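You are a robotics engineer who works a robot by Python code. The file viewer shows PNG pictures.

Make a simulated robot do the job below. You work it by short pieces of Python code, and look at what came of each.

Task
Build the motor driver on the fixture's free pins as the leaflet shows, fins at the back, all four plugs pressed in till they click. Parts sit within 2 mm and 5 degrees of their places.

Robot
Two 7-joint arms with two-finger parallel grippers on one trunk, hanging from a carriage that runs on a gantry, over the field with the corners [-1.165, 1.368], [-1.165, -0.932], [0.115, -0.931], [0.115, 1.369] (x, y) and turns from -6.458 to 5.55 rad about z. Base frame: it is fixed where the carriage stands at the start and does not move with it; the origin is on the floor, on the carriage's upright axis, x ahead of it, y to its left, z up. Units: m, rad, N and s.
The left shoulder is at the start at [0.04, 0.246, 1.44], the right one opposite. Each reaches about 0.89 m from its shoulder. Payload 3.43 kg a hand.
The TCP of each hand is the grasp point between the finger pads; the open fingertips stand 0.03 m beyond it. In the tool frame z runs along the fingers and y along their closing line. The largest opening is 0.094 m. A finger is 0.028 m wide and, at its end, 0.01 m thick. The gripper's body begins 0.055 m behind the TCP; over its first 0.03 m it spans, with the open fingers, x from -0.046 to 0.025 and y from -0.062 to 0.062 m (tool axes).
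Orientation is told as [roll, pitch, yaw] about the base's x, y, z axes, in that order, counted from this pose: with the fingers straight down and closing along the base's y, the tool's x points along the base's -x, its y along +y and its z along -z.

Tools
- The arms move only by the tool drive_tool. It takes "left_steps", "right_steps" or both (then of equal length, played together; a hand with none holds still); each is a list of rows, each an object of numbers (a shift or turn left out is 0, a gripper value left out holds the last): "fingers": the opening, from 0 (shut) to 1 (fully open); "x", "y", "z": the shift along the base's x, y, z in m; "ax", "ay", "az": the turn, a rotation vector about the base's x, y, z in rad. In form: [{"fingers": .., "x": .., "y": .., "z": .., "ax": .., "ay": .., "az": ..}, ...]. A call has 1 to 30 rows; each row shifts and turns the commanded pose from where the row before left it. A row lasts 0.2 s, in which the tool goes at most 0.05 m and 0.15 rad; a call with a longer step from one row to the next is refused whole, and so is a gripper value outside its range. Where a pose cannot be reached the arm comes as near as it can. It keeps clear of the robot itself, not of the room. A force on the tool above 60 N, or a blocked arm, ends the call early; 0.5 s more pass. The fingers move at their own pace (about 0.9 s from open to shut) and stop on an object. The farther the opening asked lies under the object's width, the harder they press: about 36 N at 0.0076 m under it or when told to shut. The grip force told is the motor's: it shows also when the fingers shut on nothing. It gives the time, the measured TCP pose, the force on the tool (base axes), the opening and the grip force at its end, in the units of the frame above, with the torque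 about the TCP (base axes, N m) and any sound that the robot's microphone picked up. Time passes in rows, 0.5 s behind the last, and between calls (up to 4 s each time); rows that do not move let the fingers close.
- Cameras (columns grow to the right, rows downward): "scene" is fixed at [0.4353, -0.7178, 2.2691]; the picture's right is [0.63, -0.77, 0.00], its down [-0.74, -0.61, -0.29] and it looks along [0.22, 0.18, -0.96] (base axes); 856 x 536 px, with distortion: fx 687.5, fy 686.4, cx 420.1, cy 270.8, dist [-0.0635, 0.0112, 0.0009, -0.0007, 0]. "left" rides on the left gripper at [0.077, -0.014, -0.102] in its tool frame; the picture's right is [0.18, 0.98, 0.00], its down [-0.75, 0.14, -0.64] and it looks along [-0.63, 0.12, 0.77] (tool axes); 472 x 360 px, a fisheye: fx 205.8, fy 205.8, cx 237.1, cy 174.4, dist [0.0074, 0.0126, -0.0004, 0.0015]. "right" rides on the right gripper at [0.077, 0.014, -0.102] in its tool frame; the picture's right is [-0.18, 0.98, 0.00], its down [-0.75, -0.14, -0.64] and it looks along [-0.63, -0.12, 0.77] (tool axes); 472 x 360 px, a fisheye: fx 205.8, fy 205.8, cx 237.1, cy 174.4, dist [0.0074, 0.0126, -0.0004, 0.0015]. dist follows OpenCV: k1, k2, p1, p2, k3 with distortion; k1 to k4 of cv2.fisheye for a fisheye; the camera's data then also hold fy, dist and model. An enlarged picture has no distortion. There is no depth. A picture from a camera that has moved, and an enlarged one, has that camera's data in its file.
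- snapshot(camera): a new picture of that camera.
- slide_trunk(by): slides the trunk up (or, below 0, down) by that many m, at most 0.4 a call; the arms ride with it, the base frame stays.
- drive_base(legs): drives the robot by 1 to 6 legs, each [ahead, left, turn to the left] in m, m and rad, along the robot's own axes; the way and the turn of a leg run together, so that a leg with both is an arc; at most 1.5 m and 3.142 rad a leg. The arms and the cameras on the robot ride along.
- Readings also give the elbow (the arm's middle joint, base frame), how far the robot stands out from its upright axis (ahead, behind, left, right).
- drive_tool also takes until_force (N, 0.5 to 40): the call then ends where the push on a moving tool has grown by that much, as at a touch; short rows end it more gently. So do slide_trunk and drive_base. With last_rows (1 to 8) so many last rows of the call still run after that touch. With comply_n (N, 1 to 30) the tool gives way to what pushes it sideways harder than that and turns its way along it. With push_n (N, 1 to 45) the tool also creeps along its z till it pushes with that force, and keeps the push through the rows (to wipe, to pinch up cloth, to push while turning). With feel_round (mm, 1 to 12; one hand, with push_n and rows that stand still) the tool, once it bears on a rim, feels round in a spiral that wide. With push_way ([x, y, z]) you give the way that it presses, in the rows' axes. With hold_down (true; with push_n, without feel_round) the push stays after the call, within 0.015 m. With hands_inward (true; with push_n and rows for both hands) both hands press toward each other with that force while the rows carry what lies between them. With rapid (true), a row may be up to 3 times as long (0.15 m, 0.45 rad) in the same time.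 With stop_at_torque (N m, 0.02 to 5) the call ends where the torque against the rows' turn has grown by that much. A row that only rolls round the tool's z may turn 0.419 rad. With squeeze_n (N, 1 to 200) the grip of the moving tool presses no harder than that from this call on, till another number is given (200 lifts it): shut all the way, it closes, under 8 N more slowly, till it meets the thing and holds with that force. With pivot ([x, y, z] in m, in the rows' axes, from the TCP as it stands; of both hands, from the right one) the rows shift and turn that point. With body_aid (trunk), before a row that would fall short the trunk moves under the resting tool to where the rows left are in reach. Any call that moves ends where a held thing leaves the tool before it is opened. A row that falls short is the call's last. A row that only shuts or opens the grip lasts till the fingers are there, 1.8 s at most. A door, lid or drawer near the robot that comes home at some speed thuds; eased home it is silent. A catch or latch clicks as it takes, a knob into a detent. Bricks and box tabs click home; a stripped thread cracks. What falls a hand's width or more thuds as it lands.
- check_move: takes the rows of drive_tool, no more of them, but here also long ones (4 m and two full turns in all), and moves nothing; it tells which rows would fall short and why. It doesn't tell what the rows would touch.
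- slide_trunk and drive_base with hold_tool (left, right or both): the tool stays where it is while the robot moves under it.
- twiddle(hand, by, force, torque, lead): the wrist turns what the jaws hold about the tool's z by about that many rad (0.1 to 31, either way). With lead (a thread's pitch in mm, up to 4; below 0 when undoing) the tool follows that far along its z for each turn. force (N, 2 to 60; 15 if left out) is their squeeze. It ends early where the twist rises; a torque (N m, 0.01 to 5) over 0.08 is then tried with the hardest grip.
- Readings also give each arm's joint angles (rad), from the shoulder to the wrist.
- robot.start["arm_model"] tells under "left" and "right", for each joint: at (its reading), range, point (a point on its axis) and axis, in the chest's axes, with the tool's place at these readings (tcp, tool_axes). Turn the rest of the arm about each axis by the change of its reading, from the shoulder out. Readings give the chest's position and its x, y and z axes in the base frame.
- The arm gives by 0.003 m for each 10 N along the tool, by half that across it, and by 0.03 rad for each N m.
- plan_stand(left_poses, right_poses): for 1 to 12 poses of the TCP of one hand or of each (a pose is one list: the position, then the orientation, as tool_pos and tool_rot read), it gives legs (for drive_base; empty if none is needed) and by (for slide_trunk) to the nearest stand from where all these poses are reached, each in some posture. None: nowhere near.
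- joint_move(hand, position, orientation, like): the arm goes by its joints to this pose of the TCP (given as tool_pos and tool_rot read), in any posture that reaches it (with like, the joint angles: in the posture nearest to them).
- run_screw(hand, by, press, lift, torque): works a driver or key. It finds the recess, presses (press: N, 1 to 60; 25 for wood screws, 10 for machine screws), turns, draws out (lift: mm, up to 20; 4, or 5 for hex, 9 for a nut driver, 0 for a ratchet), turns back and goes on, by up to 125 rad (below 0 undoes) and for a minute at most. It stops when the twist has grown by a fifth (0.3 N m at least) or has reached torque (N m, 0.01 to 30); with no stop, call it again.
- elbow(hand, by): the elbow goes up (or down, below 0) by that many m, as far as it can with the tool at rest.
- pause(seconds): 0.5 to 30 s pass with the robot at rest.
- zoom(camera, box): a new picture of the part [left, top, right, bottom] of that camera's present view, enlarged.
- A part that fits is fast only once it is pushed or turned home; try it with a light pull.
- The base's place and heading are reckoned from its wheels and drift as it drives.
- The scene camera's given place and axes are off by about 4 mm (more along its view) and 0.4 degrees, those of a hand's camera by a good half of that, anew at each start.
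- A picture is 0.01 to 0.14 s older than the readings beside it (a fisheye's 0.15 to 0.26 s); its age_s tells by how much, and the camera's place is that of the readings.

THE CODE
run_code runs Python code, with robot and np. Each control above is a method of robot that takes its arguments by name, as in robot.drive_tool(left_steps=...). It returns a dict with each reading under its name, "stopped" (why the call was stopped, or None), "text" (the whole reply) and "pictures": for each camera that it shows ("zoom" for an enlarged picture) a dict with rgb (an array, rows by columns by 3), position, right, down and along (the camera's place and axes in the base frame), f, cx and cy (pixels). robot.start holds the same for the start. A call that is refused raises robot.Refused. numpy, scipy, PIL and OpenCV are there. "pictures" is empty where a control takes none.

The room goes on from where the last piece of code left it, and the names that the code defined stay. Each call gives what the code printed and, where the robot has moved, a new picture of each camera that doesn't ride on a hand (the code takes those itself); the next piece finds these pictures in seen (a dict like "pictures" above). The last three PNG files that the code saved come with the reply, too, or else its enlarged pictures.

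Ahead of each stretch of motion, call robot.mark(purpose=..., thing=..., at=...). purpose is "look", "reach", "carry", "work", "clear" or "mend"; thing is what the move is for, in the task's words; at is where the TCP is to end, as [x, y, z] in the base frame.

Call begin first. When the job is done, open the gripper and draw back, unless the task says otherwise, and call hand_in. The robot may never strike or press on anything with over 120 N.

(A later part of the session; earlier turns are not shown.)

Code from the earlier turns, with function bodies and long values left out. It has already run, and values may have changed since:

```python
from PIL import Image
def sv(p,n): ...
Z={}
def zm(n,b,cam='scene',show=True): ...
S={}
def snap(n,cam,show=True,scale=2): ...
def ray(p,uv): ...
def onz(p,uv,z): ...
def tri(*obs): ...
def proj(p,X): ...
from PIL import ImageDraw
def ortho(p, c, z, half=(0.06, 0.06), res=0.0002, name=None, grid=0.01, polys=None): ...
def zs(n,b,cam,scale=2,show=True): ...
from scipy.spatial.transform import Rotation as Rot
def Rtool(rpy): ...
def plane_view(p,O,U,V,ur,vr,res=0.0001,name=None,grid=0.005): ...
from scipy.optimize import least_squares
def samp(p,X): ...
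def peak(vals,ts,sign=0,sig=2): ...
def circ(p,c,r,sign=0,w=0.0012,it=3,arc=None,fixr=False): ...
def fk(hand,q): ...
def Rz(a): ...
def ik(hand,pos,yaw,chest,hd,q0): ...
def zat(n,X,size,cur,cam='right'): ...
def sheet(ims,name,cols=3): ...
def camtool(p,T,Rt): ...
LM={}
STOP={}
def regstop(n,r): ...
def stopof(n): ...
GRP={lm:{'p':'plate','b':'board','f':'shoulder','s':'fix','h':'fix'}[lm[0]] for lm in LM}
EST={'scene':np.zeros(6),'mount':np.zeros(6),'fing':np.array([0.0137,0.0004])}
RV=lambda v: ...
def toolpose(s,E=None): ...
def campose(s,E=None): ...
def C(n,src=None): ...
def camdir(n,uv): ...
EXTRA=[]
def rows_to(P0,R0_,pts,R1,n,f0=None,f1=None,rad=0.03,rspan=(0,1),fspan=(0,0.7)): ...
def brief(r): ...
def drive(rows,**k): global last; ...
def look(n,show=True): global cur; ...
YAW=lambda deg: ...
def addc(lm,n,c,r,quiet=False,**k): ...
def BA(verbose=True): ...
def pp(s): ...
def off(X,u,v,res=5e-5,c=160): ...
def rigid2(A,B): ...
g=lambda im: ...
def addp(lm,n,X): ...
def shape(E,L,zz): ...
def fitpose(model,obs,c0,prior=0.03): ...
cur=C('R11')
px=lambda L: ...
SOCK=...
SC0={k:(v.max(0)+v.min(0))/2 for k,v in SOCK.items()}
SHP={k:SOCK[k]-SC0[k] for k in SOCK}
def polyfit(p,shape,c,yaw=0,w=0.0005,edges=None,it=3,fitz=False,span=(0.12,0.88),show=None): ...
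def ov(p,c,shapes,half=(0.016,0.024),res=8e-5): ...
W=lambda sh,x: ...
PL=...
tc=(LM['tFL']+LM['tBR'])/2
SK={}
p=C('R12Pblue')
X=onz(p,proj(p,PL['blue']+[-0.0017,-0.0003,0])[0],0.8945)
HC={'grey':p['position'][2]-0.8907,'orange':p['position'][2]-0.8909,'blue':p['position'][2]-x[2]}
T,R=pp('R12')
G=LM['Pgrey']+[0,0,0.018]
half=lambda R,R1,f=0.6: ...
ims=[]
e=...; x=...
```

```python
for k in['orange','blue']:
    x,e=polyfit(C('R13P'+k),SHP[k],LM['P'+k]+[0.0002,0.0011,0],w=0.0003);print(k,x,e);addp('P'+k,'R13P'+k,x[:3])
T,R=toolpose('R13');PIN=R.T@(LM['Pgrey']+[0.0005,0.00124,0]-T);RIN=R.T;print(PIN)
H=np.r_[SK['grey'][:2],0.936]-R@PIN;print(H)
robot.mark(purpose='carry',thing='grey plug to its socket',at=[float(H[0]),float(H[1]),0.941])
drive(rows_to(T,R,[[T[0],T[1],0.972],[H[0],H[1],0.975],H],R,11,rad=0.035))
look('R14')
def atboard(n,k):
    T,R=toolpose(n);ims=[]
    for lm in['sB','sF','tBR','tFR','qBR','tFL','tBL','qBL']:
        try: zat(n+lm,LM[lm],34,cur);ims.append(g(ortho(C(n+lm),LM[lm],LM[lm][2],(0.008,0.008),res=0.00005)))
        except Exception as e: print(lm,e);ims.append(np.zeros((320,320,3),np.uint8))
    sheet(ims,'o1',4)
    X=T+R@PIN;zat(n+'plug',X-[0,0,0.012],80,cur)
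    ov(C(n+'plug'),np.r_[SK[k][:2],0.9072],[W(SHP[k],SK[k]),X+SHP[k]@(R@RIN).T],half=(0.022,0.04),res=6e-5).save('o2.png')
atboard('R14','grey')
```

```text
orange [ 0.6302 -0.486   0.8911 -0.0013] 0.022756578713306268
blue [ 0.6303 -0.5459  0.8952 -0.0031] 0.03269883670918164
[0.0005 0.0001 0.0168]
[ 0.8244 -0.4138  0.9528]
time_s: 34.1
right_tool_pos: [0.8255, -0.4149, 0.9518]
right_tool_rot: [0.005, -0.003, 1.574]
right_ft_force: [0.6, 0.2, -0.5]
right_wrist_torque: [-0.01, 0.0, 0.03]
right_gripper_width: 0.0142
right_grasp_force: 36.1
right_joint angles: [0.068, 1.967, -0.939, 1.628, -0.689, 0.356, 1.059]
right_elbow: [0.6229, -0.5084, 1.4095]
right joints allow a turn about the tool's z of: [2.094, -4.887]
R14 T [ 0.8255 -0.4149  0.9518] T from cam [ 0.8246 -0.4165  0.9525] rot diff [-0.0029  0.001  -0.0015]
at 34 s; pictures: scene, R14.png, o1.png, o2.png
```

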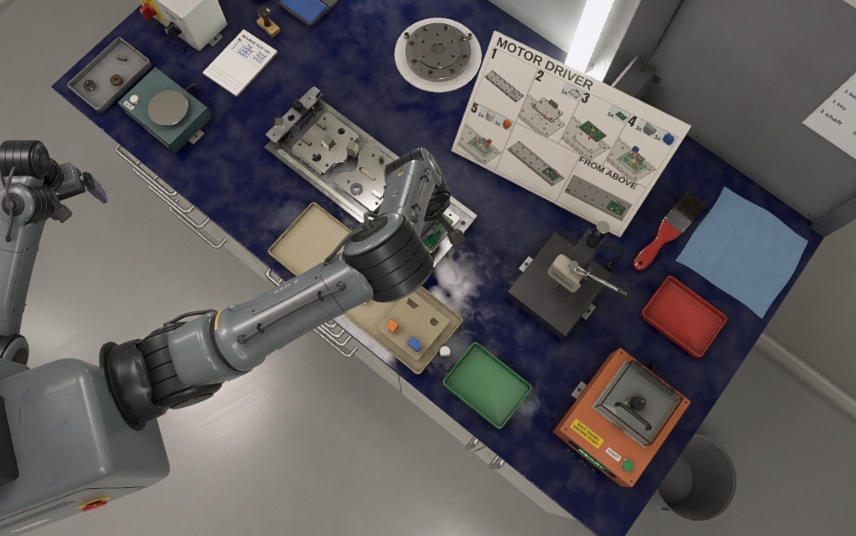

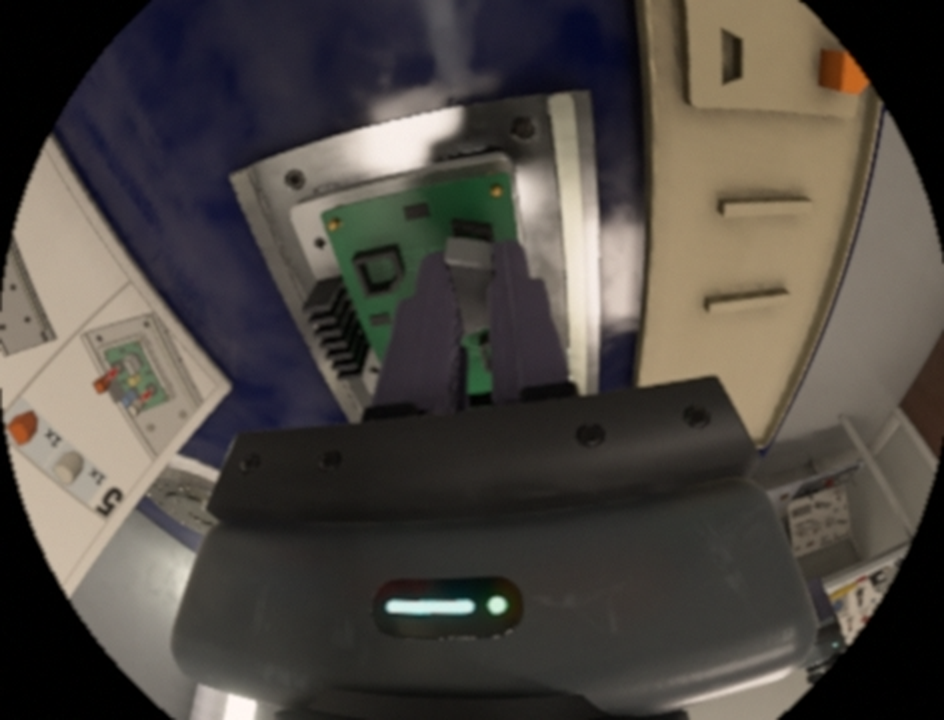

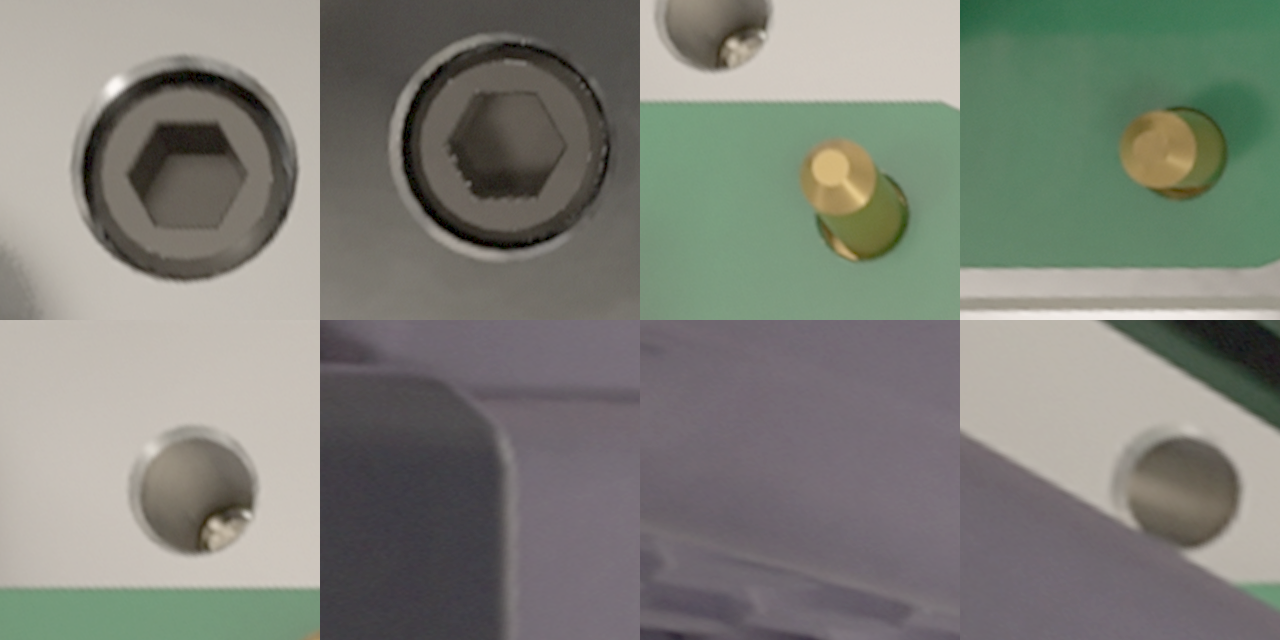

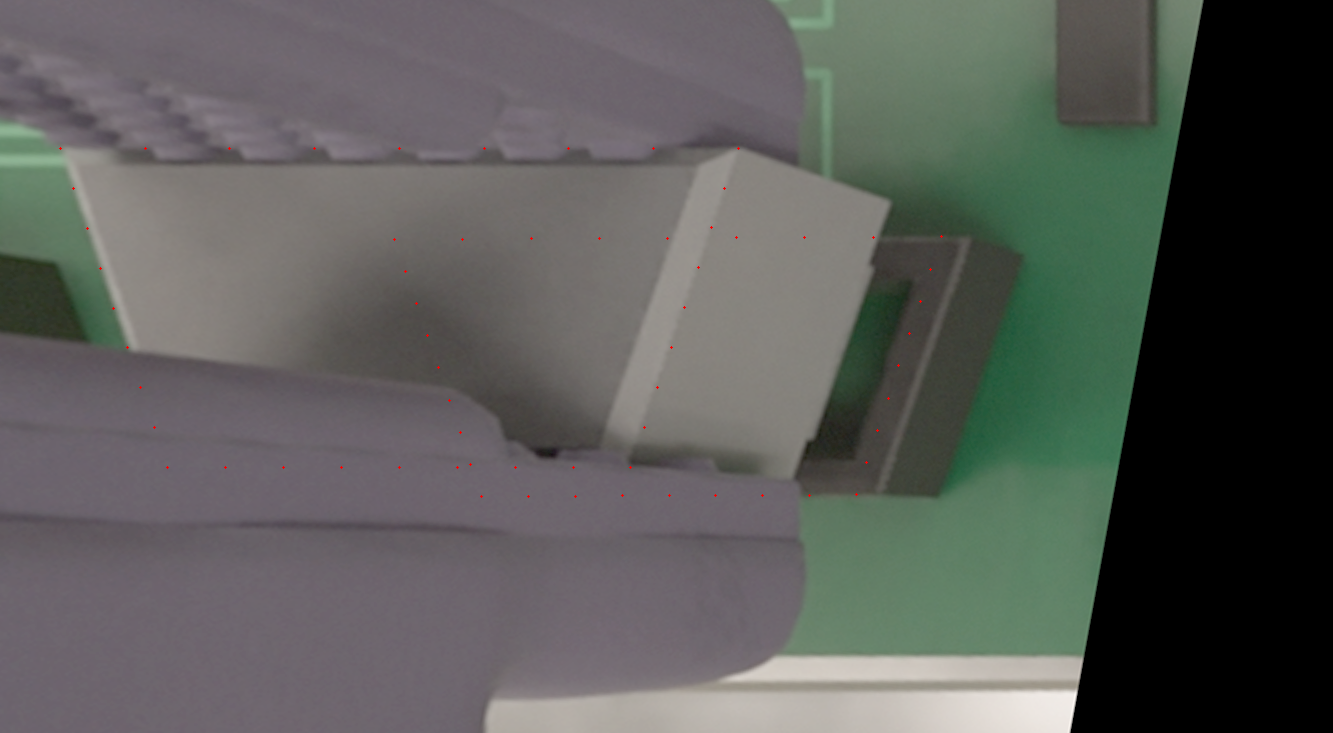

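```python
def marks(n,**uv):
    for lm,(u,v) in uv.items():
        X=off(LM[lm],u,v)
        if lm[0]=='t': addp(lm,n+lm,X)
        else: addc(lm,n+lm,X,0.00575 if lm[0]=='s' else 0.0033,w=0.00015,it=1,fixr=True,quiet=True)
marks('R14',sB=(184,168),sF=(183,148),tBR=(189,167),tFR=(191,149),qBR=(193,170),qBL=(216,166))
T0,R0_=toolpose('R13');Xc=C('R13Pgrey');uvp=proj(Xc,T0+R0_@PIN)[0]
BA()
T0,R0_=pp('R13');PIN=R0_.T@(onz(C('R13Pgrey'),uvp,LM['Pgrey'][2])-T0);RIN=R0_.T;print(PIN)
T,R=pp('R14');p=C('R14plug')
tc=(LM['tFL']+LM['tBR'])/2;ZS=tc[2]+0.0033
X=T+R@PIN;Rp=R@RIN
zat('R14or',np.r_[SK['orange'][:2],ZS],50,C('R14'))
print(polyfit(C('R14or'),SHP['orange'],np.r_[(tc+SC0['orange'])[:2],ZS],w=0.0004,fitz=True),tc+SC0['orange'],ZS)
S_=np.r_[(tc+SC0['grey'])[:2],ZS,0.002]
print('socket',S_,'foot',X+Rp@[0,0,-0.024],Rot.from_matrix(Rp).as_rotvec())
ov(p,S_[:3],[W(SHP['grey'],S_),X+SHP['grey']@Rp.T,X+(SHP['grey']-[0,0,0.017])@Rp.T],half=(0.022,0.04),res=6e-5).save('o2.png')
ov(C('R14or'),np.r_[(tc+SC0['orange'])[:2],ZS],[W(SHP['orange'],np.r_[(tc+SC0['orange'])[:2],ZS,0.002])],res=6e-5).save('o1.png')
```

```text
scene [-1.15  2.69 -1.22 -1.65 -3.12 -2.81]
mount [-1.29 -0.97 -0.23  0.47  2.01 -2.85]
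fing [13.76  0.76]
R11 [ 0.1  -0.12 -0.56 -0.03 -0.15 -0.47]
R12 [-0.35  0.54  0.26  0.77  0.42 -1.04]
R13 [-0.01 -1.11 -0.01 -0.03 -0.    0.6 ]
R14 [-0.5   0.8   1.89  0.65  0.32  0.46]
{'4pBR': 0.9042, '4pFL': 0.9044, '4pFR': 0.9044, 'Pblue': 0.895, 'Pgrey': 0.891, 'Porange': 0.8909, 'board': 0.8742, 'fix': 0.8723, 'plate': 0.8733, 'plate2': 0.8887, 'shoulder': 0.8784, 'tip': 0.9037}
rms 0.59 worst [('sF', 's4', 1.9), ('qBR', 's8', 1.7), ('fFL', 'pins', 1.7), ('hF', 'pins', 1.5)]
R13 tool [ 0.6947 -0.4865  0.908 ] tilt/yaw [0.0037 0.0031 1.5748]
[0.0004 0.0001 0.017 ]
R14 tool [ 0.8246 -0.4149  0.954 ] tilt/yaw [0.0051 0.0048 1.5752]
(array([ 0.8656, -0.4148,  0.9081, -0.0017]), np.float64(0.02388444965297809)) [ 0.8661 -0.4144  0.9037] 0.9070308249180392
socket [ 0.8241 -0.4145  0.907   0.002 ] foot [ 0.8244 -0.4152  0.913 ] [0.0014 0.0017 0.0004]
at 34 s; pictures: o2.png, o1.png
```

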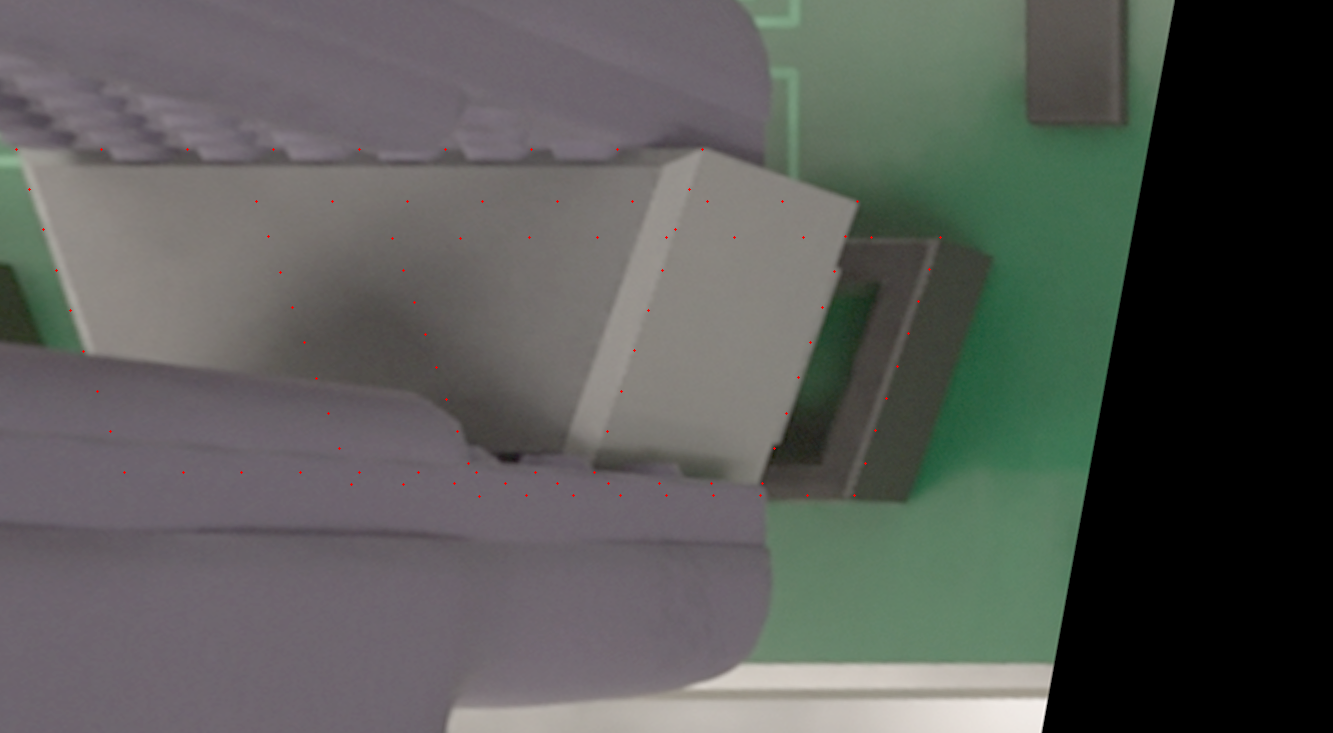

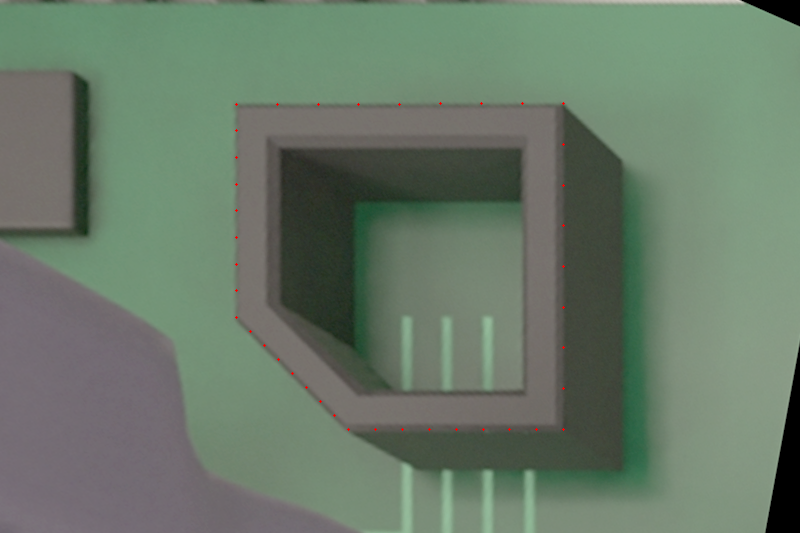

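```python
robot.mark(purpose='work',thing='grey plug into its socket',at=[0.8243,-0.4142,0.941])
drive([{'x':-0.0004,'y':0.0007,'z':-0.002}]+[{'z':-0.002}]*2+[{'z':-0.0015}]*7,until_force=8)
look('R15',show=False)
SK={k:np.r_[(tc+SC0[k])[:2],ZS,0.001] for k in SC0}
atboard('R15','grey')
```

```text
time_s: 35.7
right_tool_pos: [0.8246, -0.4143, 0.9476]
right_tool_rot: [0.003, -0.003, 1.574]
right_ft_force: [0.3, -0.8, -0.7]
right_wrist_torque: [-0.02, 0.0, 0.0]
right_gripper_width: 0.0142
right_grasp_force: 35.9
right_joint angles: [0.065, 1.957, -0.939, 1.623, -0.688, 0.349, 1.056]
right_elbow: [0.6263, -0.507, 1.4042]
right joints allow a turn about the tool's z of: [2.094, -4.887]
stopped in row 6 (right hand): the force on the tool changed by as much as was asked; the commanded pose now lies on the row's line, as far along as the tool got
R15 T [ 0.8246 -0.4143  0.9476] T from cam [ 0.8228 -0.4157  0.9482] rot diff [-0.0014  0.0004  0.0006]
at 36 s; pictures: scene, o1.png, o2.png
```

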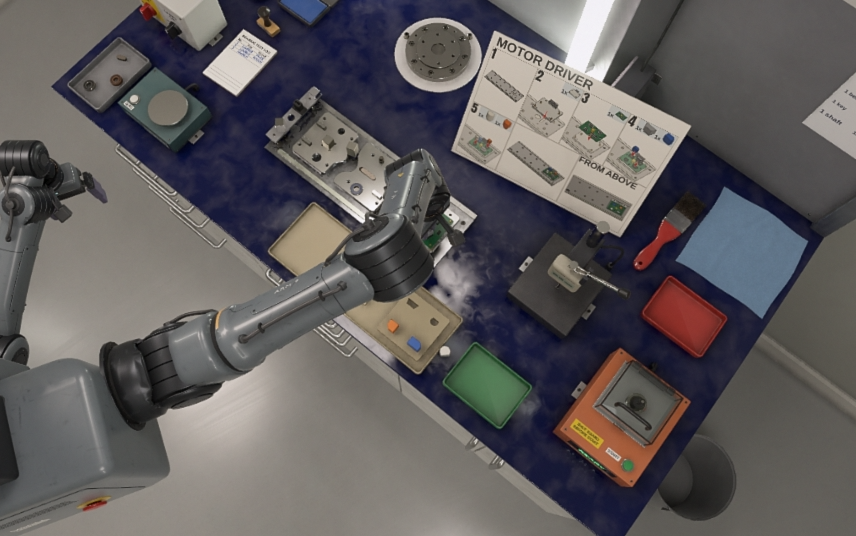

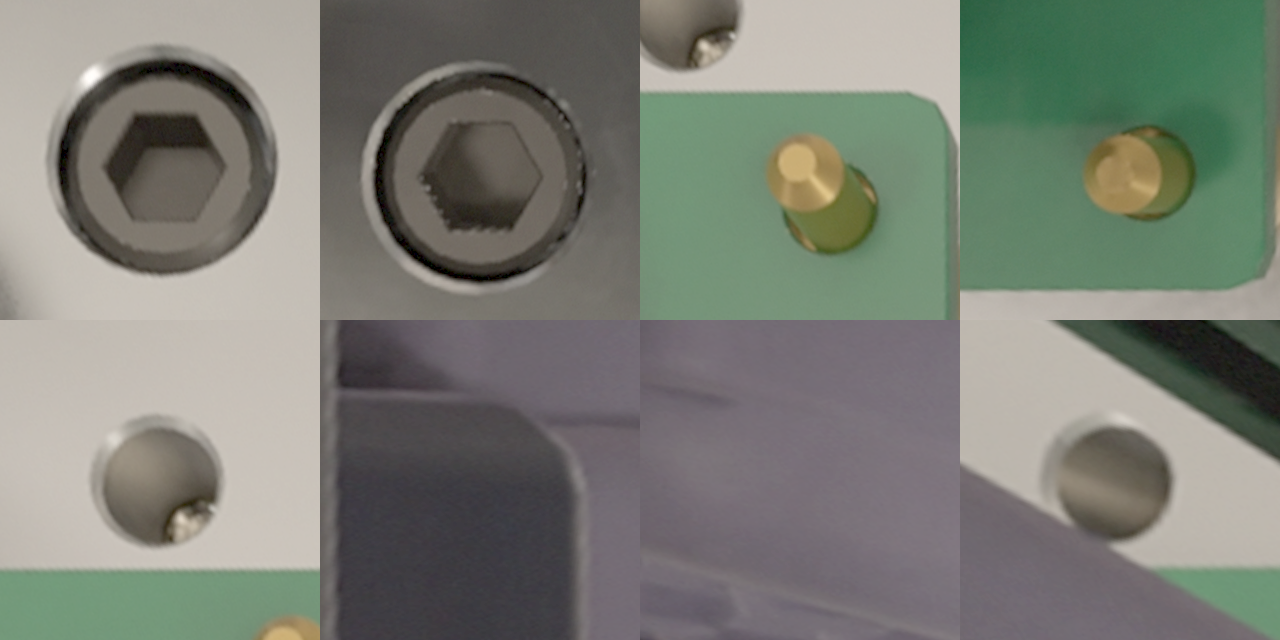

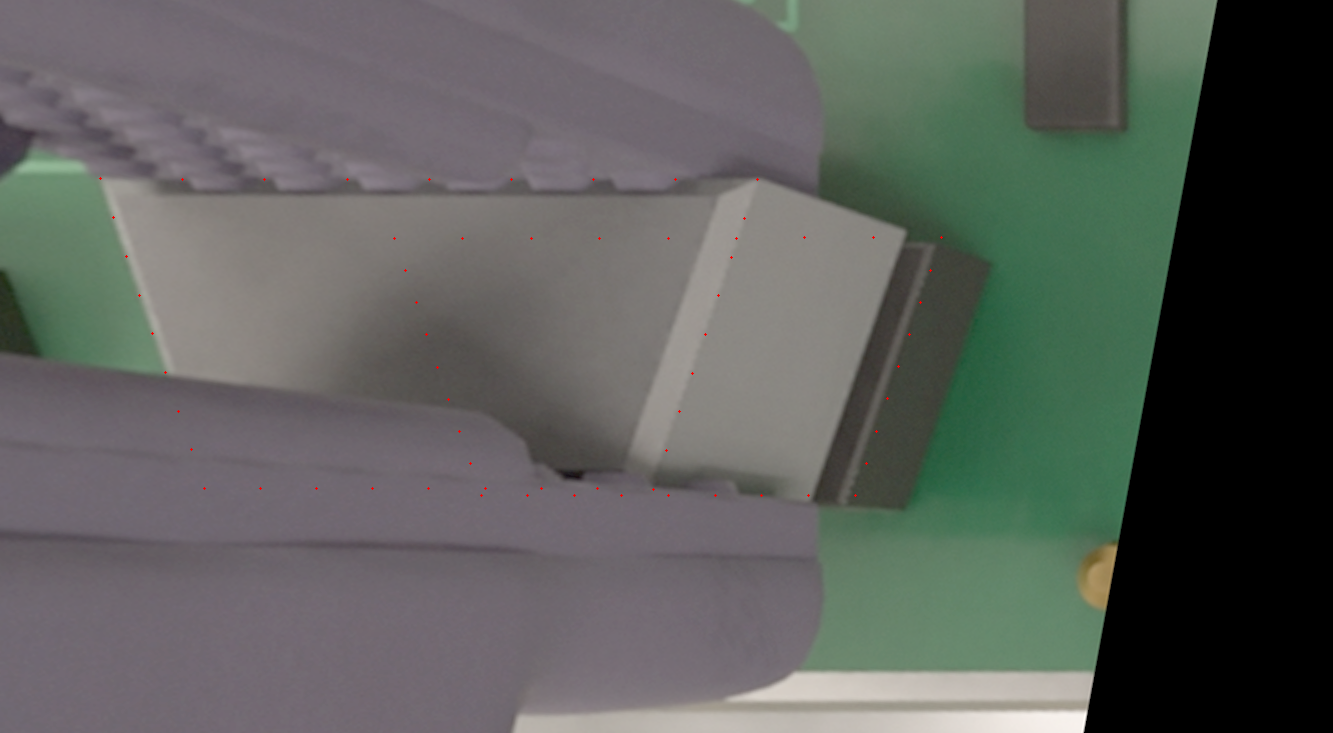

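```python
marks('R15',sB=(162,159),sF=(156,178),tBR=(156,160),tFR=(156,174),qBR=(156,161),qBL=(146,157))
uvs=proj(C('R15plug'),[[SK['grey'][0]+0.022-242*6e-5,SK['grey'][1]+0.04-934*6e-5,0.9072],[SK['grey'][0]+0.022-505*6e-5,SK['grey'][1]+0.04-846*6e-5,0.9072]])
BA();T,R=pp('R15');p=C('R15plug')
X=T+R@PIN;Rp=R@RIN
print('foot',X+Rp@[0,0,-0.024],Rot.from_matrix(Rp).as_rotvec())
print('socket',onz(p,uvs[0],ZS)-SHP['grey'][1],onz(p,uvs[1],ZS)-SHP['grey'][2])
# foot length from the white plug standing on the bench
p=Z['R0b'];Xw=onz(p,(254/2,620/2),0.885)
zm('s15',[405,205,475,275])
```

```text
scene [-1.42  3.16 -1.17 -1.94 -3.24 -3.01]
mount [-1.29 -0.98 -0.23  0.39  2.03 -2.89]
fing [13.76  0.76]
R12 [-0.39  0.58  0.25  0.76  0.44 -1.16]
R13 [-0.06 -1.07 -0.02 -0.05 -0.    0.51]
R14 [-0.54  0.79  2.02  0.4   0.52  0.33]
R15 [ 0.58  0.15 -1.17  0.27 -0.16  1.72]
{'4pBR': 0.9043, '4pFL': 0.9045, '4pFR': 0.9045, 'Pblue': 0.895, 'Pgrey': 0.891, 'Porange': 0.8909, 'board': 0.8744, 'fix': 0.8725, 'plate': 0.8734, 'plate2': 0.8888, 'shoulder': 0.8785, 'tip': 0.9038}
rms 0.6 worst [('sF', 's4', 2.0), ('qBR', 's8', 1.7), ('fFL', 'pins', 1.7), ('hF', 'pins', 1.5)]
R15 tool [ 0.8243 -0.4148  0.9468] tilt/yaw [0.004  0.0027 1.5754]
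foot [ 0.8242 -0.4152  0.9057] [ 0.0003 -0.0005  0.0006]
socket [ 0.8243 -0.4143  0.907 ] [ 0.8241 -0.4143  0.907 ]
at 36 s; pictures: s15.png
```

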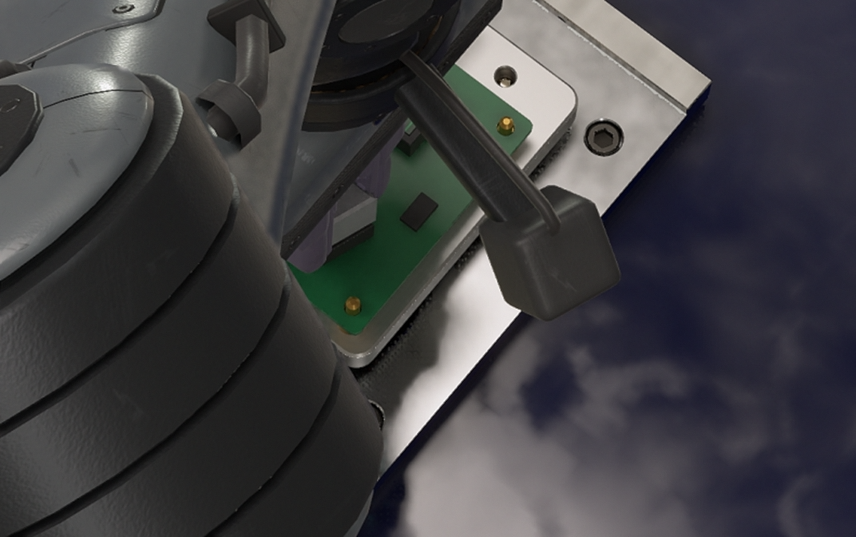

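```python
S_=np.r_[0.8243,-0.4144,ZS,0.001]
shp=[W(SHP['grey'],S_),X+SHP['grey']@Rp.T,X+(SHP['grey']-[0,0,0.017])@Rp.T]
c=S_[:3]+[0.002,-0.012,0]
sheet([ov(C('s15'),c,shp,half=(0.014,0.014),res=4e-5),ov(C('R15plug'),c,shp,half=(0.014,0.014),res=4e-5)],'o1')
```

```text
at 36 s; pictures: o1.png
```

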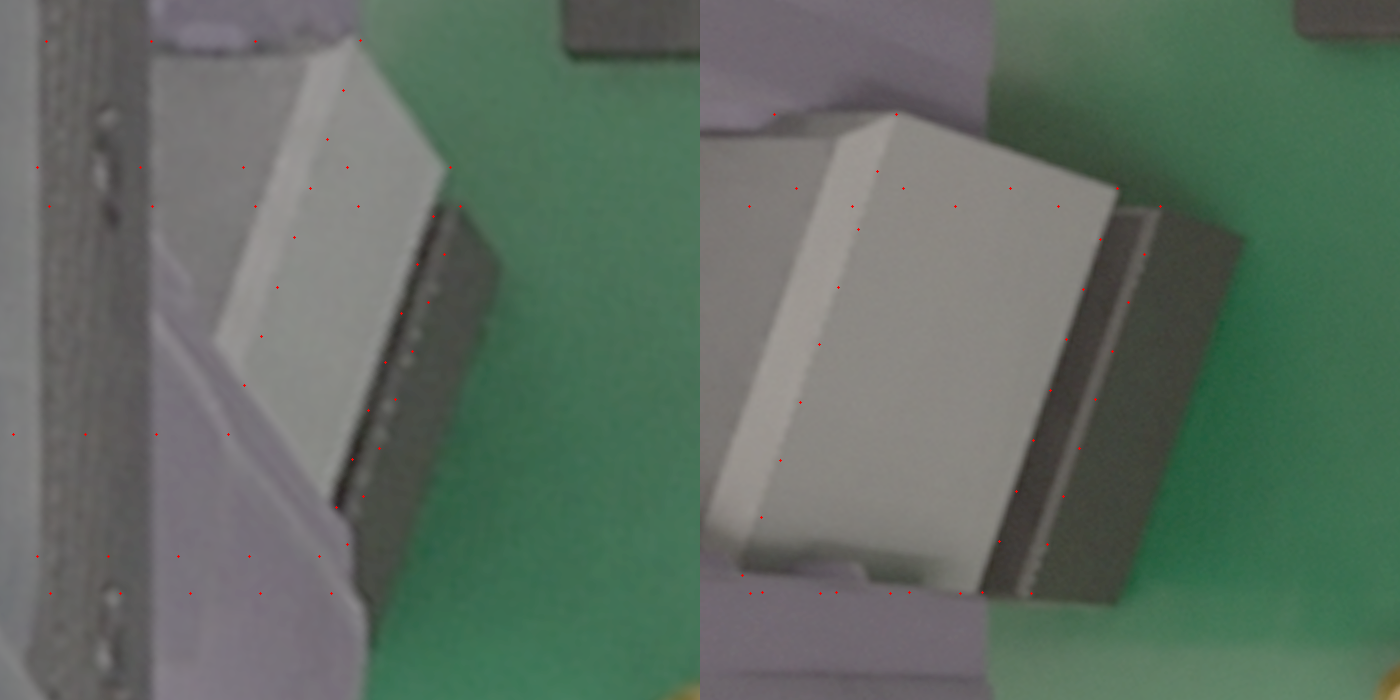

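```python
drive([{'y':0.0009,'x':-0.0002,'z':-0.0005}]+[{'z':-0.0015}]*9,until_force=20)
look('R16',show=False)
atboard('R16','grey')
```

```text
time_s: 38.3
right_tool_pos: [0.8249, -0.4126, 0.9431]
right_tool_rot: [0.003, 0.001, 1.575]
right_ft_force: [-1.0, -1.7, 1.0]
right_wrist_torque: [0.01, 0.01, 0.01]
right_gripper_width: 0.0142
right_grasp_force: 36.0
right_joint angles: [0.061, 1.944, -0.93, 1.618, -0.695, 0.339, 1.056]
right_elbow: [0.6253, -0.512, 1.4011]
right joints allow a turn about the tool's z of: [2.094, -4.887]
heard: snap
stopped in row 10 (right hand): the force on the tool changed by as much as was asked; the commanded pose now lies on the row's line, as far along as the tool got
R16 T [ 0.8249 -0.4126  0.9431] T from cam [ 0.8229 -0.4135  0.9427] rot diff [-0.0009  0.0018  0.0009]
at 38 s; pictures: scene, o1.png, o2.png
```

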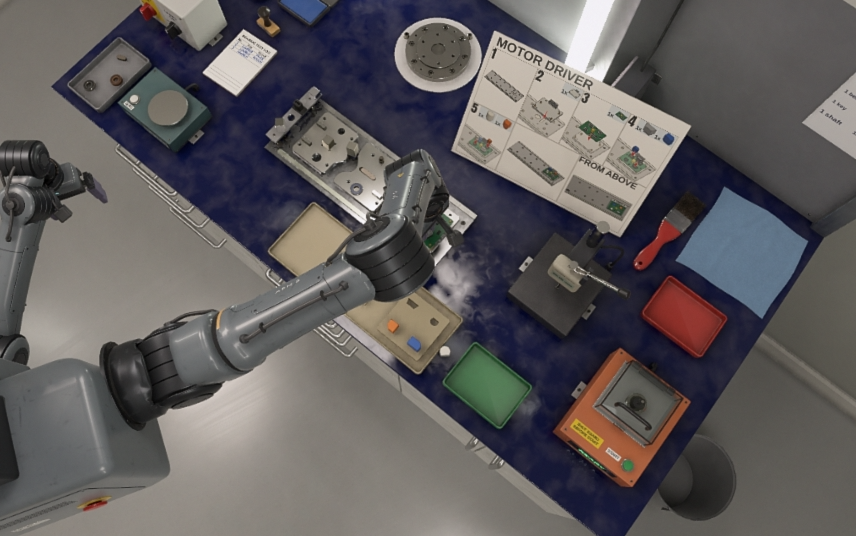

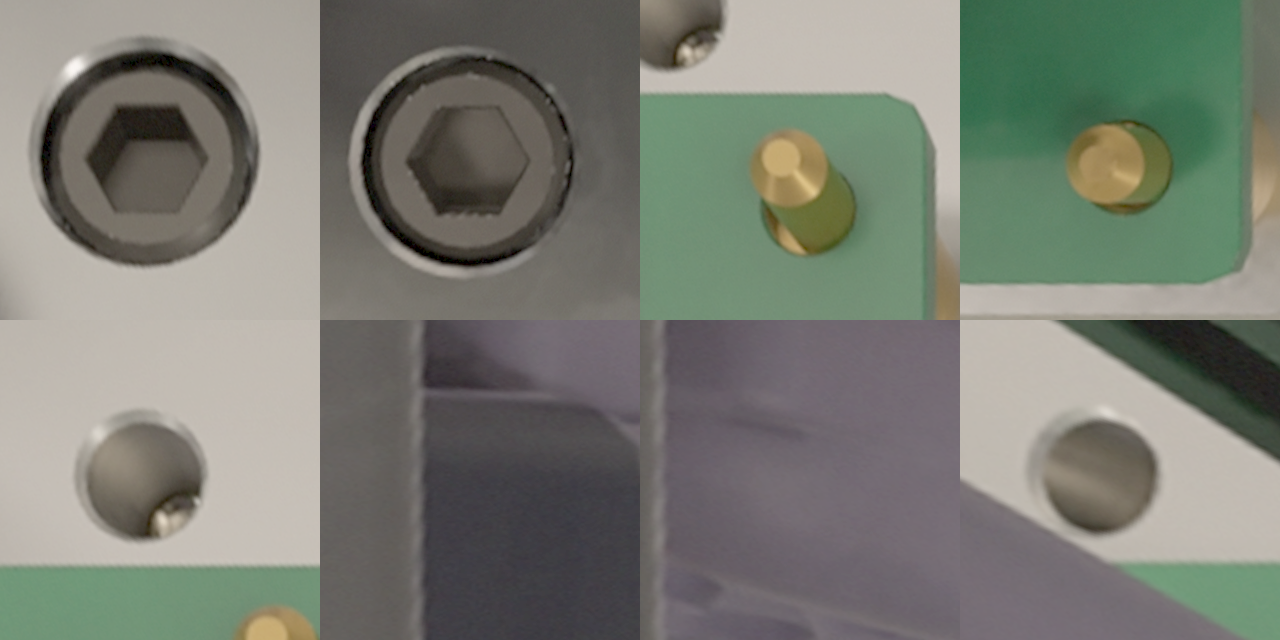

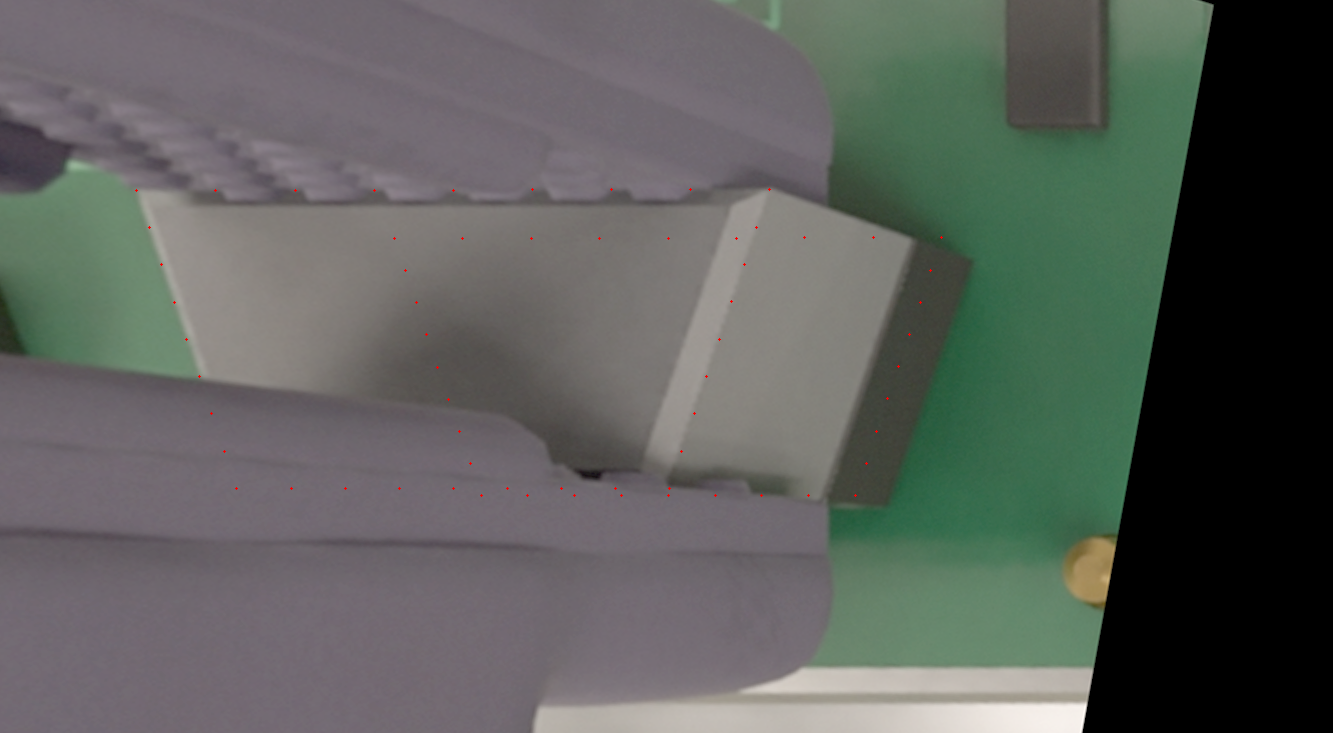

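```python
T,R=toolpose('R16');T=T+[0,-0.0008,-0.001]
G=LM['Pblue']+[0,0,0.037]
robot.mark(purpose='clear',thing='grey plug',at=[float(T[0]),float(T[1]),0.97])
drive([{'fingers':0.030/0.094}])
robot.mark(purpose='reach',thing='blue plug',at=(LM['Pblue']+[0,0,0.017]).tolist())
drive(rows_to(T,R,[[T[0],T[1],0.982],[G[0],G[1],0.972],G],half(R,YAW(90)),11,rad=0.03))
look('R17')
zm('s17',[385,180,480,270])
ims=[]
for k in['blue','orange']:
    zat('R17P'+k,LM['P'+k],64,cur);ims.append(ov(C('R17P'+k),LM['P'+k],[W(SHP[k],np.r_[LM['P'+k],0])]))
sheet(ims,'o1',2)
```

```text
time_s: 39.3
right_tool_pos: [0.8249, -0.4125, 0.9432]
right_tool_rot: [0.003, 0.001, 1.575]
right_ft_force: [0.3, -0.8, 0.1]
right_mean force: [0.03, -0.28, 0.03]
right_wrist_torque: [0.0, 0.0, -0.01]
right_gripper_width: 0.0303
right_grasp_force: 0.0
right_joint angles: [0.061, 1.943, -0.93, 1.618, -0.695, 0.339, 1.056]
right_elbow: [0.6247, -0.5079, 1.4034]
right joints allow a turn about the tool's z of: [2.094, -4.887]
time_s: 41.9
right_tool_pos: [0.6324, -0.5473, 0.9315]
right_tool_rot: [0.0, 0.0, 1.572]
right_ft_force: [0.4, 0.2, 0.2]
right_wrist_torque: [-0.02, 0.0, -0.01]
right_gripper_width: 0.0303
right_grasp_force: 0.1
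right_joint angles: [0.36, 2.239, -1.751, 2.133, -0.22, 0.075, 0.918]
right_elbow: [0.5517, -0.5602, 1.4719]
right joints allow a turn about the tool's z of: [2.269, -4.189]
R17 T [ 0.6324 -0.5473  0.9315] T from cam [ 0.6309 -0.5478  0.9314] rot diff [-0.0011 -0.0031 -0.0018]
at 42 s; pictures: scene, R17.png, s17.png, o1.png
```

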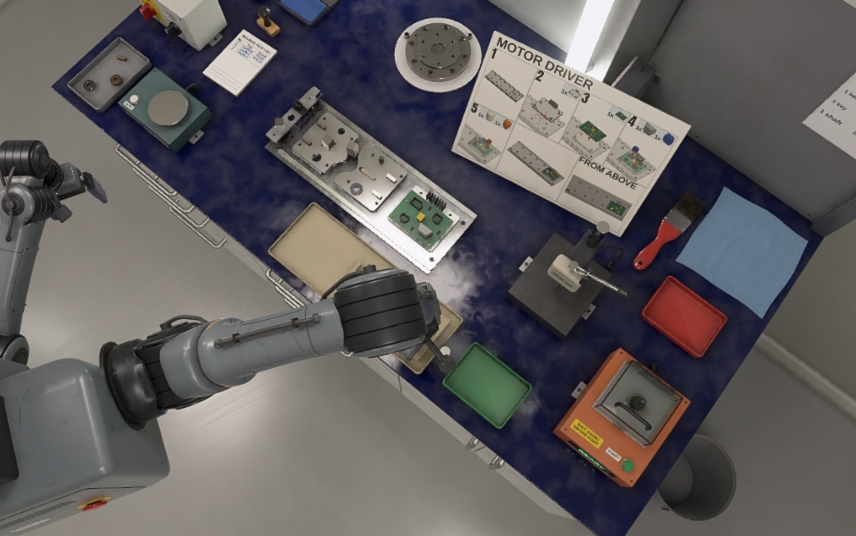

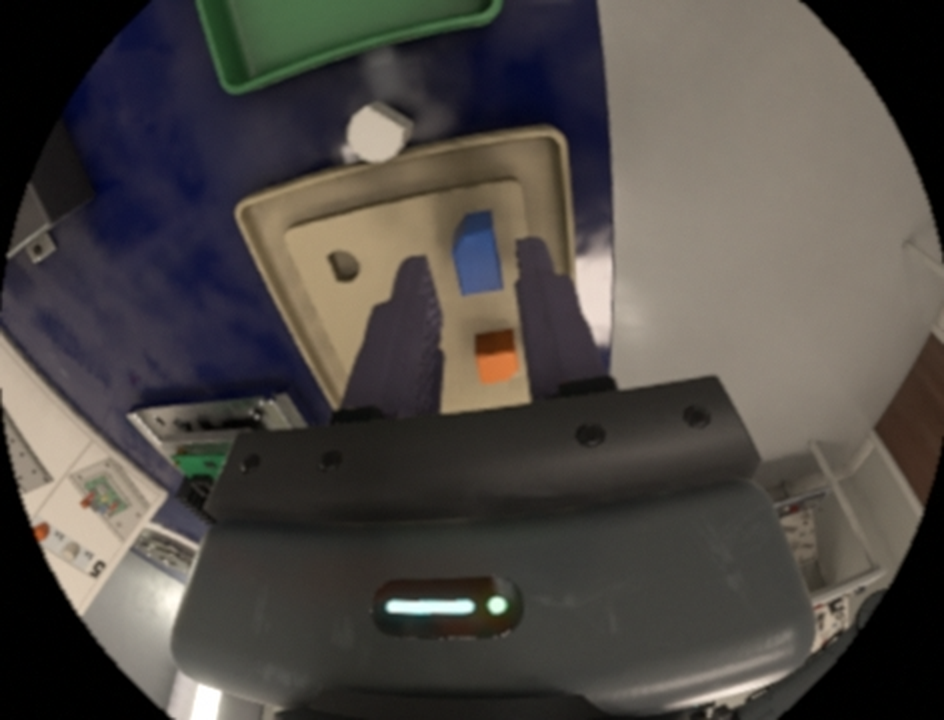

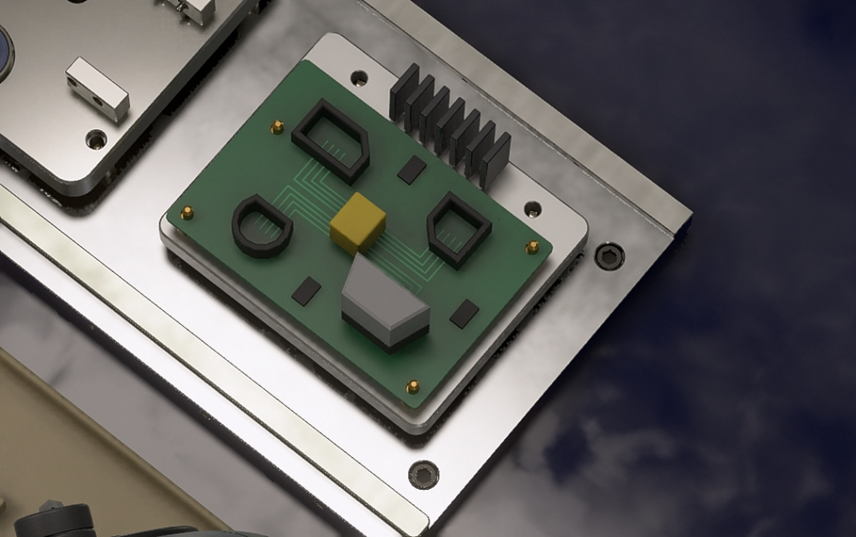

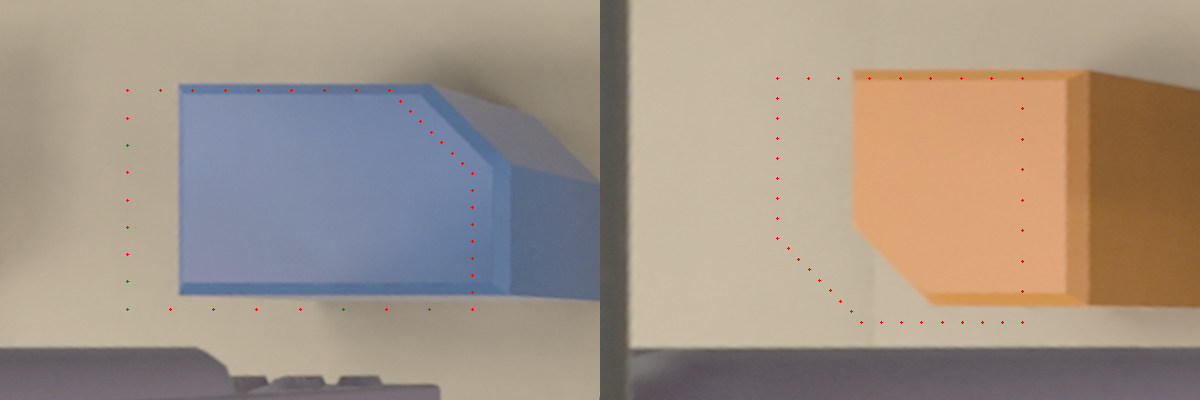

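```python
print(S['R17']['age_s'],S['R14']['age_s'],S['R8']['age_s'],S['R12']['age_s'])
del STOP['R17'];del STOP['R16'];del STOP['R6']
last=robot.pause(seconds=0.5);brief(last)
look('R18',show=False)
ims=[]
for k in['blue','orange']:
    zat('R18P'+k,LM['P'+k],64,cur);ims.append(ov(C('R18P'+k),LM['P'+k],[W(SHP[k],np.r_[LM['P'+k],0])]))
Xw=np.array([0.6575,-0.6045,0.885])
zat('R18Pwhite',Xw,60,cur);ims.append(ov(C('R18Pwhite'),Xw,[]));ims.append(ov(C('plugs'),Xw,[]))
sheet(ims,'o1',2)
```

```text
0.202 0.186 0.205 0.21
time_s: 42.4
right_tool_pos: [0.6325, -0.547, 0.9318]
right_tool_rot: [0.0, 0.001, 1.576]
right_ft_force: [0.0, 0.6, 0.0]
right_mean force: [0.04, 0.06, 0.18]
right_wrist_torque: [-0.02, -0.03, -0.02]
right_gripper_width: 0.0303
right_grasp_force: 0.1
right_joint angles: [0.36, 2.241, -1.749, 2.135, -0.22, 0.073, 0.918]
right_elbow: [0.5517, -0.5602, 1.4719]
R18 T [ 0.6325 -0.547   0.9318] T from cam [ 0.6309 -0.5474  0.9317] rot diff [-0.0019 -0.0023  0.002 ]
at 42 s; pictures: scene, o1.png
```

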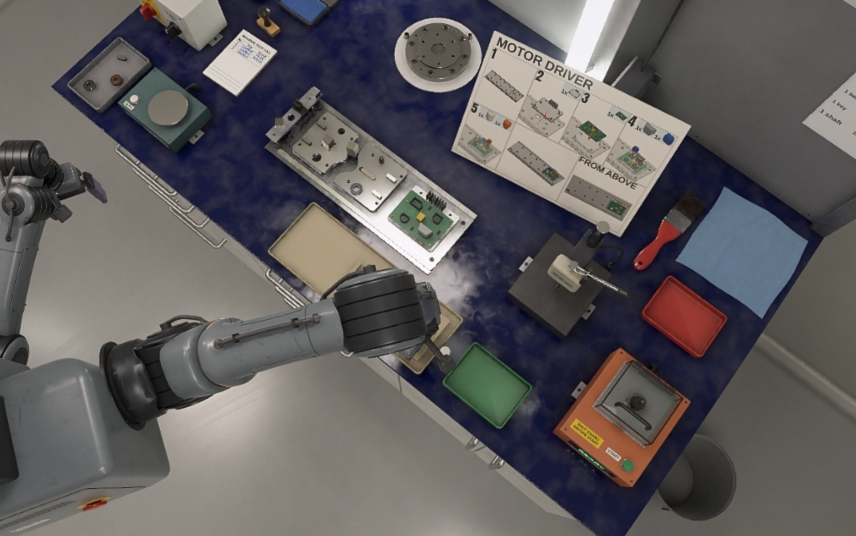

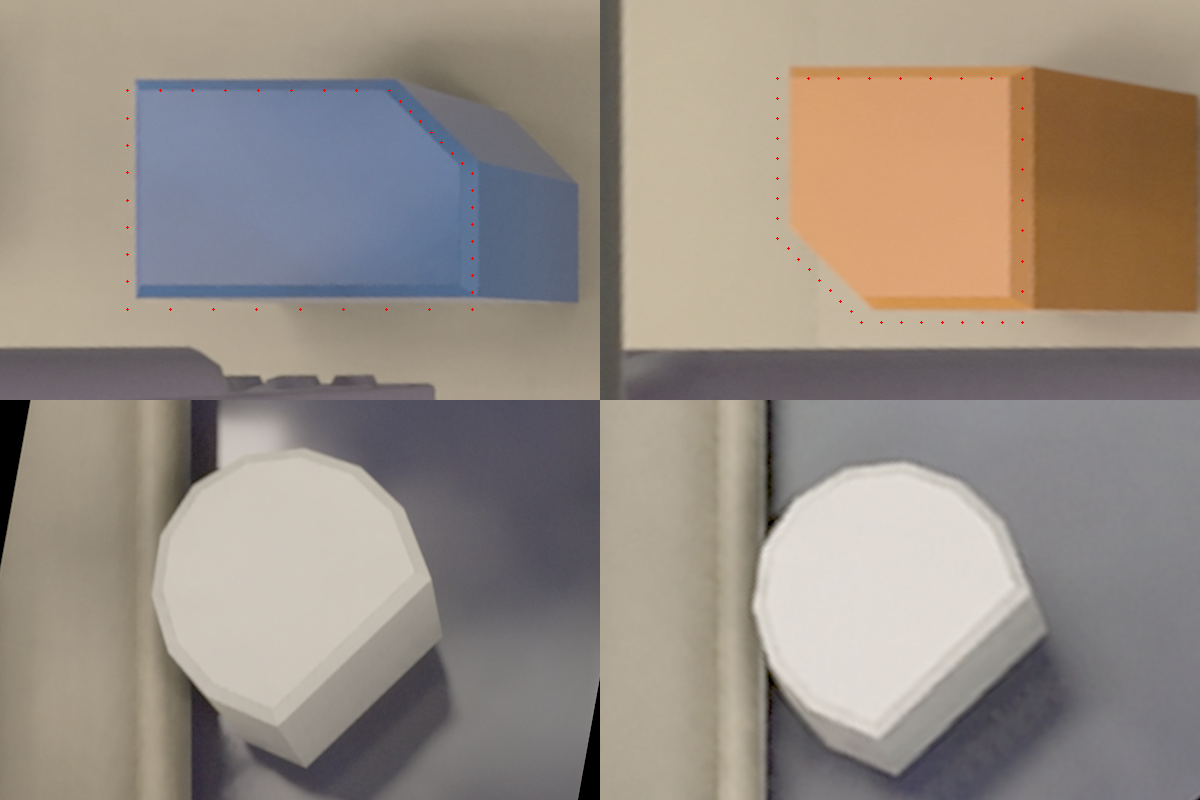

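```python
an=np.radians(-50.48-25.904*np.arange(11));SHP['white']=np.c_[0.011*np.cos(an)+0.002,0.011*np.sin(an),0*an];SC0['white']=np.array([-0.02368,0.0272,0])
for k,d in[('blue',[0.0009,-0.0006,0]),('orange',[0.001,-0.001,0])]:
    x,e=polyfit(C('R18P'+k),SHP[k],LM['P'+k]+d,w=0.0003);print(k,x,e);addp('P'+k,'R18P'+k,x[:3])
yw=np.radians(-136.7);GRP['Pwhite']='Pwhite'
for n,uv in[('R18Pwhite',(292,188)),('plugs',(291,199))]:
    p=C(n);X=Xw+[(200-uv[1])*8e-5,(300-uv[0])*8e-5,0];X=onz(p,proj(p,X)[0],0.8874)-Rz(yw)@[0.002,0,0]
    x,e=polyfit(p,SHP['white'],X,yw,w=0.0004,fitz=n[0]=='R');print(n,x,np.degrees(x[3]),e);addp('Pwhite',n,x[:3])
# pictures taken while the hand still sank: their heights say little about the readings
for s,dz in dict(R2=0.0013,R8=0.0025,R14=0.002).items():
    STOP[s]=(STOP[s][0]+[0,0,dz],STOP[s][1]);EST[s][2]-=dz
BA();T,R=pp('R18');print([LM['P'+k] for k in['blue','orange','white']])
G=LM['Pblue']+[0,0,0.017]
robot.mark(purpose='reach',thing='blue plug',at=G.tolist())
drive(rows_to(T,R,[G],half(R,YAW(90)),3)+[{'fingers':0.0}])
look('R19',show=False)
ims=[]
for k in['blue','orange','white']:
    zat('R19P'+k,LM['P'+k],72,cur);ims.append(ov(C('R19P'+k),LM['P'+k],[W(SHP[k],np.r_[LM['P'+k],yw if k=='white' else 0])]))
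sheet(ims,'o1',2)
```

```text
blue [ 0.6311 -0.5475  0.895   0.0011] 0.03559403598951617
orange [ 0.6311 -0.4879  0.8909  0.0006] 0.027347006238506708
R18Pwhite [ 0.6589 -0.6029  0.8888 -2.3761] -136.14241585405637 0.07802617770033787
plugs [ 0.6586 -0.6025  0.8874 -2.3494] -134.61030516345275 0.06565776415444012
scene [-1.    2.99 -1.2  -1.8  -3.11 -2.79]
mount [-1.3  -1.03 -0.22  0.16  2.03 -3.09]
fing [13.76  0.76]
R13 [ 0.17 -0.98 -0.27 -0.   -0.05  0.73]
R14 [-0.51  0.78  0.47  0.46  0.59  0.4 ]
R15 [ 0.61  0.15 -0.73  0.32 -0.19  1.77]
R18 [-0.79  0.15  0.63 -0.08  0.1   0.17]
{'4pBR': 0.9048, '4pFL': 0.905, '4pFR': 0.905, 'Pblue': 0.8947, 'Pgrey': 0.8907, 'Porange': 0.8906, 'Pwhite': 0.8866, 'board': 0.8749, 'fix': 0.873, 'plate': 0.874, 'plate2': 0.8893, 'shoulder': 0.879, 'tip': 0.9043}
rms 0.59 worst [('sF', 's4', 1.9), ('qBR', 's8', 1.7), ('fFL', 'pins', 1.7), ('hF', 'pins', 1.5)]
R18 tool [ 0.6309 -0.5471  0.9324] tilt/yaw [-0.0001  0.0012  1.5752]
[array([ 0.6304, -0.5469,  0.8947]), array([ 0.6303, -0.4869,  0.8906]), array([ 0.6589, -0.6024,  0.8866])]
time_s: 43.9
right_tool_pos: [0.63, -0.5458, 0.9113]
right_tool_rot: [0.004, -0.001, 1.567]
right_ft_force: [-0.3, 0.5, 0.5]
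right_wrist_torque: [-0.02, -0.01, 0.01]
right_gripper_width: 0.0163
right_grasp_force: 35.7
right_joint angles: [0.37, 2.178, -1.775, 2.103, -0.201, 0.044, 0.927]
right_elbow: [0.5587, -0.5639, 1.4534]
right joints allow a turn about the tool's z of: [2.269, -4.189]
R19 T [ 0.63   -0.5458  0.9113] T from cam [ 0.63   -0.5465  0.9113] rot diff [ 0.0006 -0.0003 -0.002 ]
at 44 s; pictures: scene, o1.png
```

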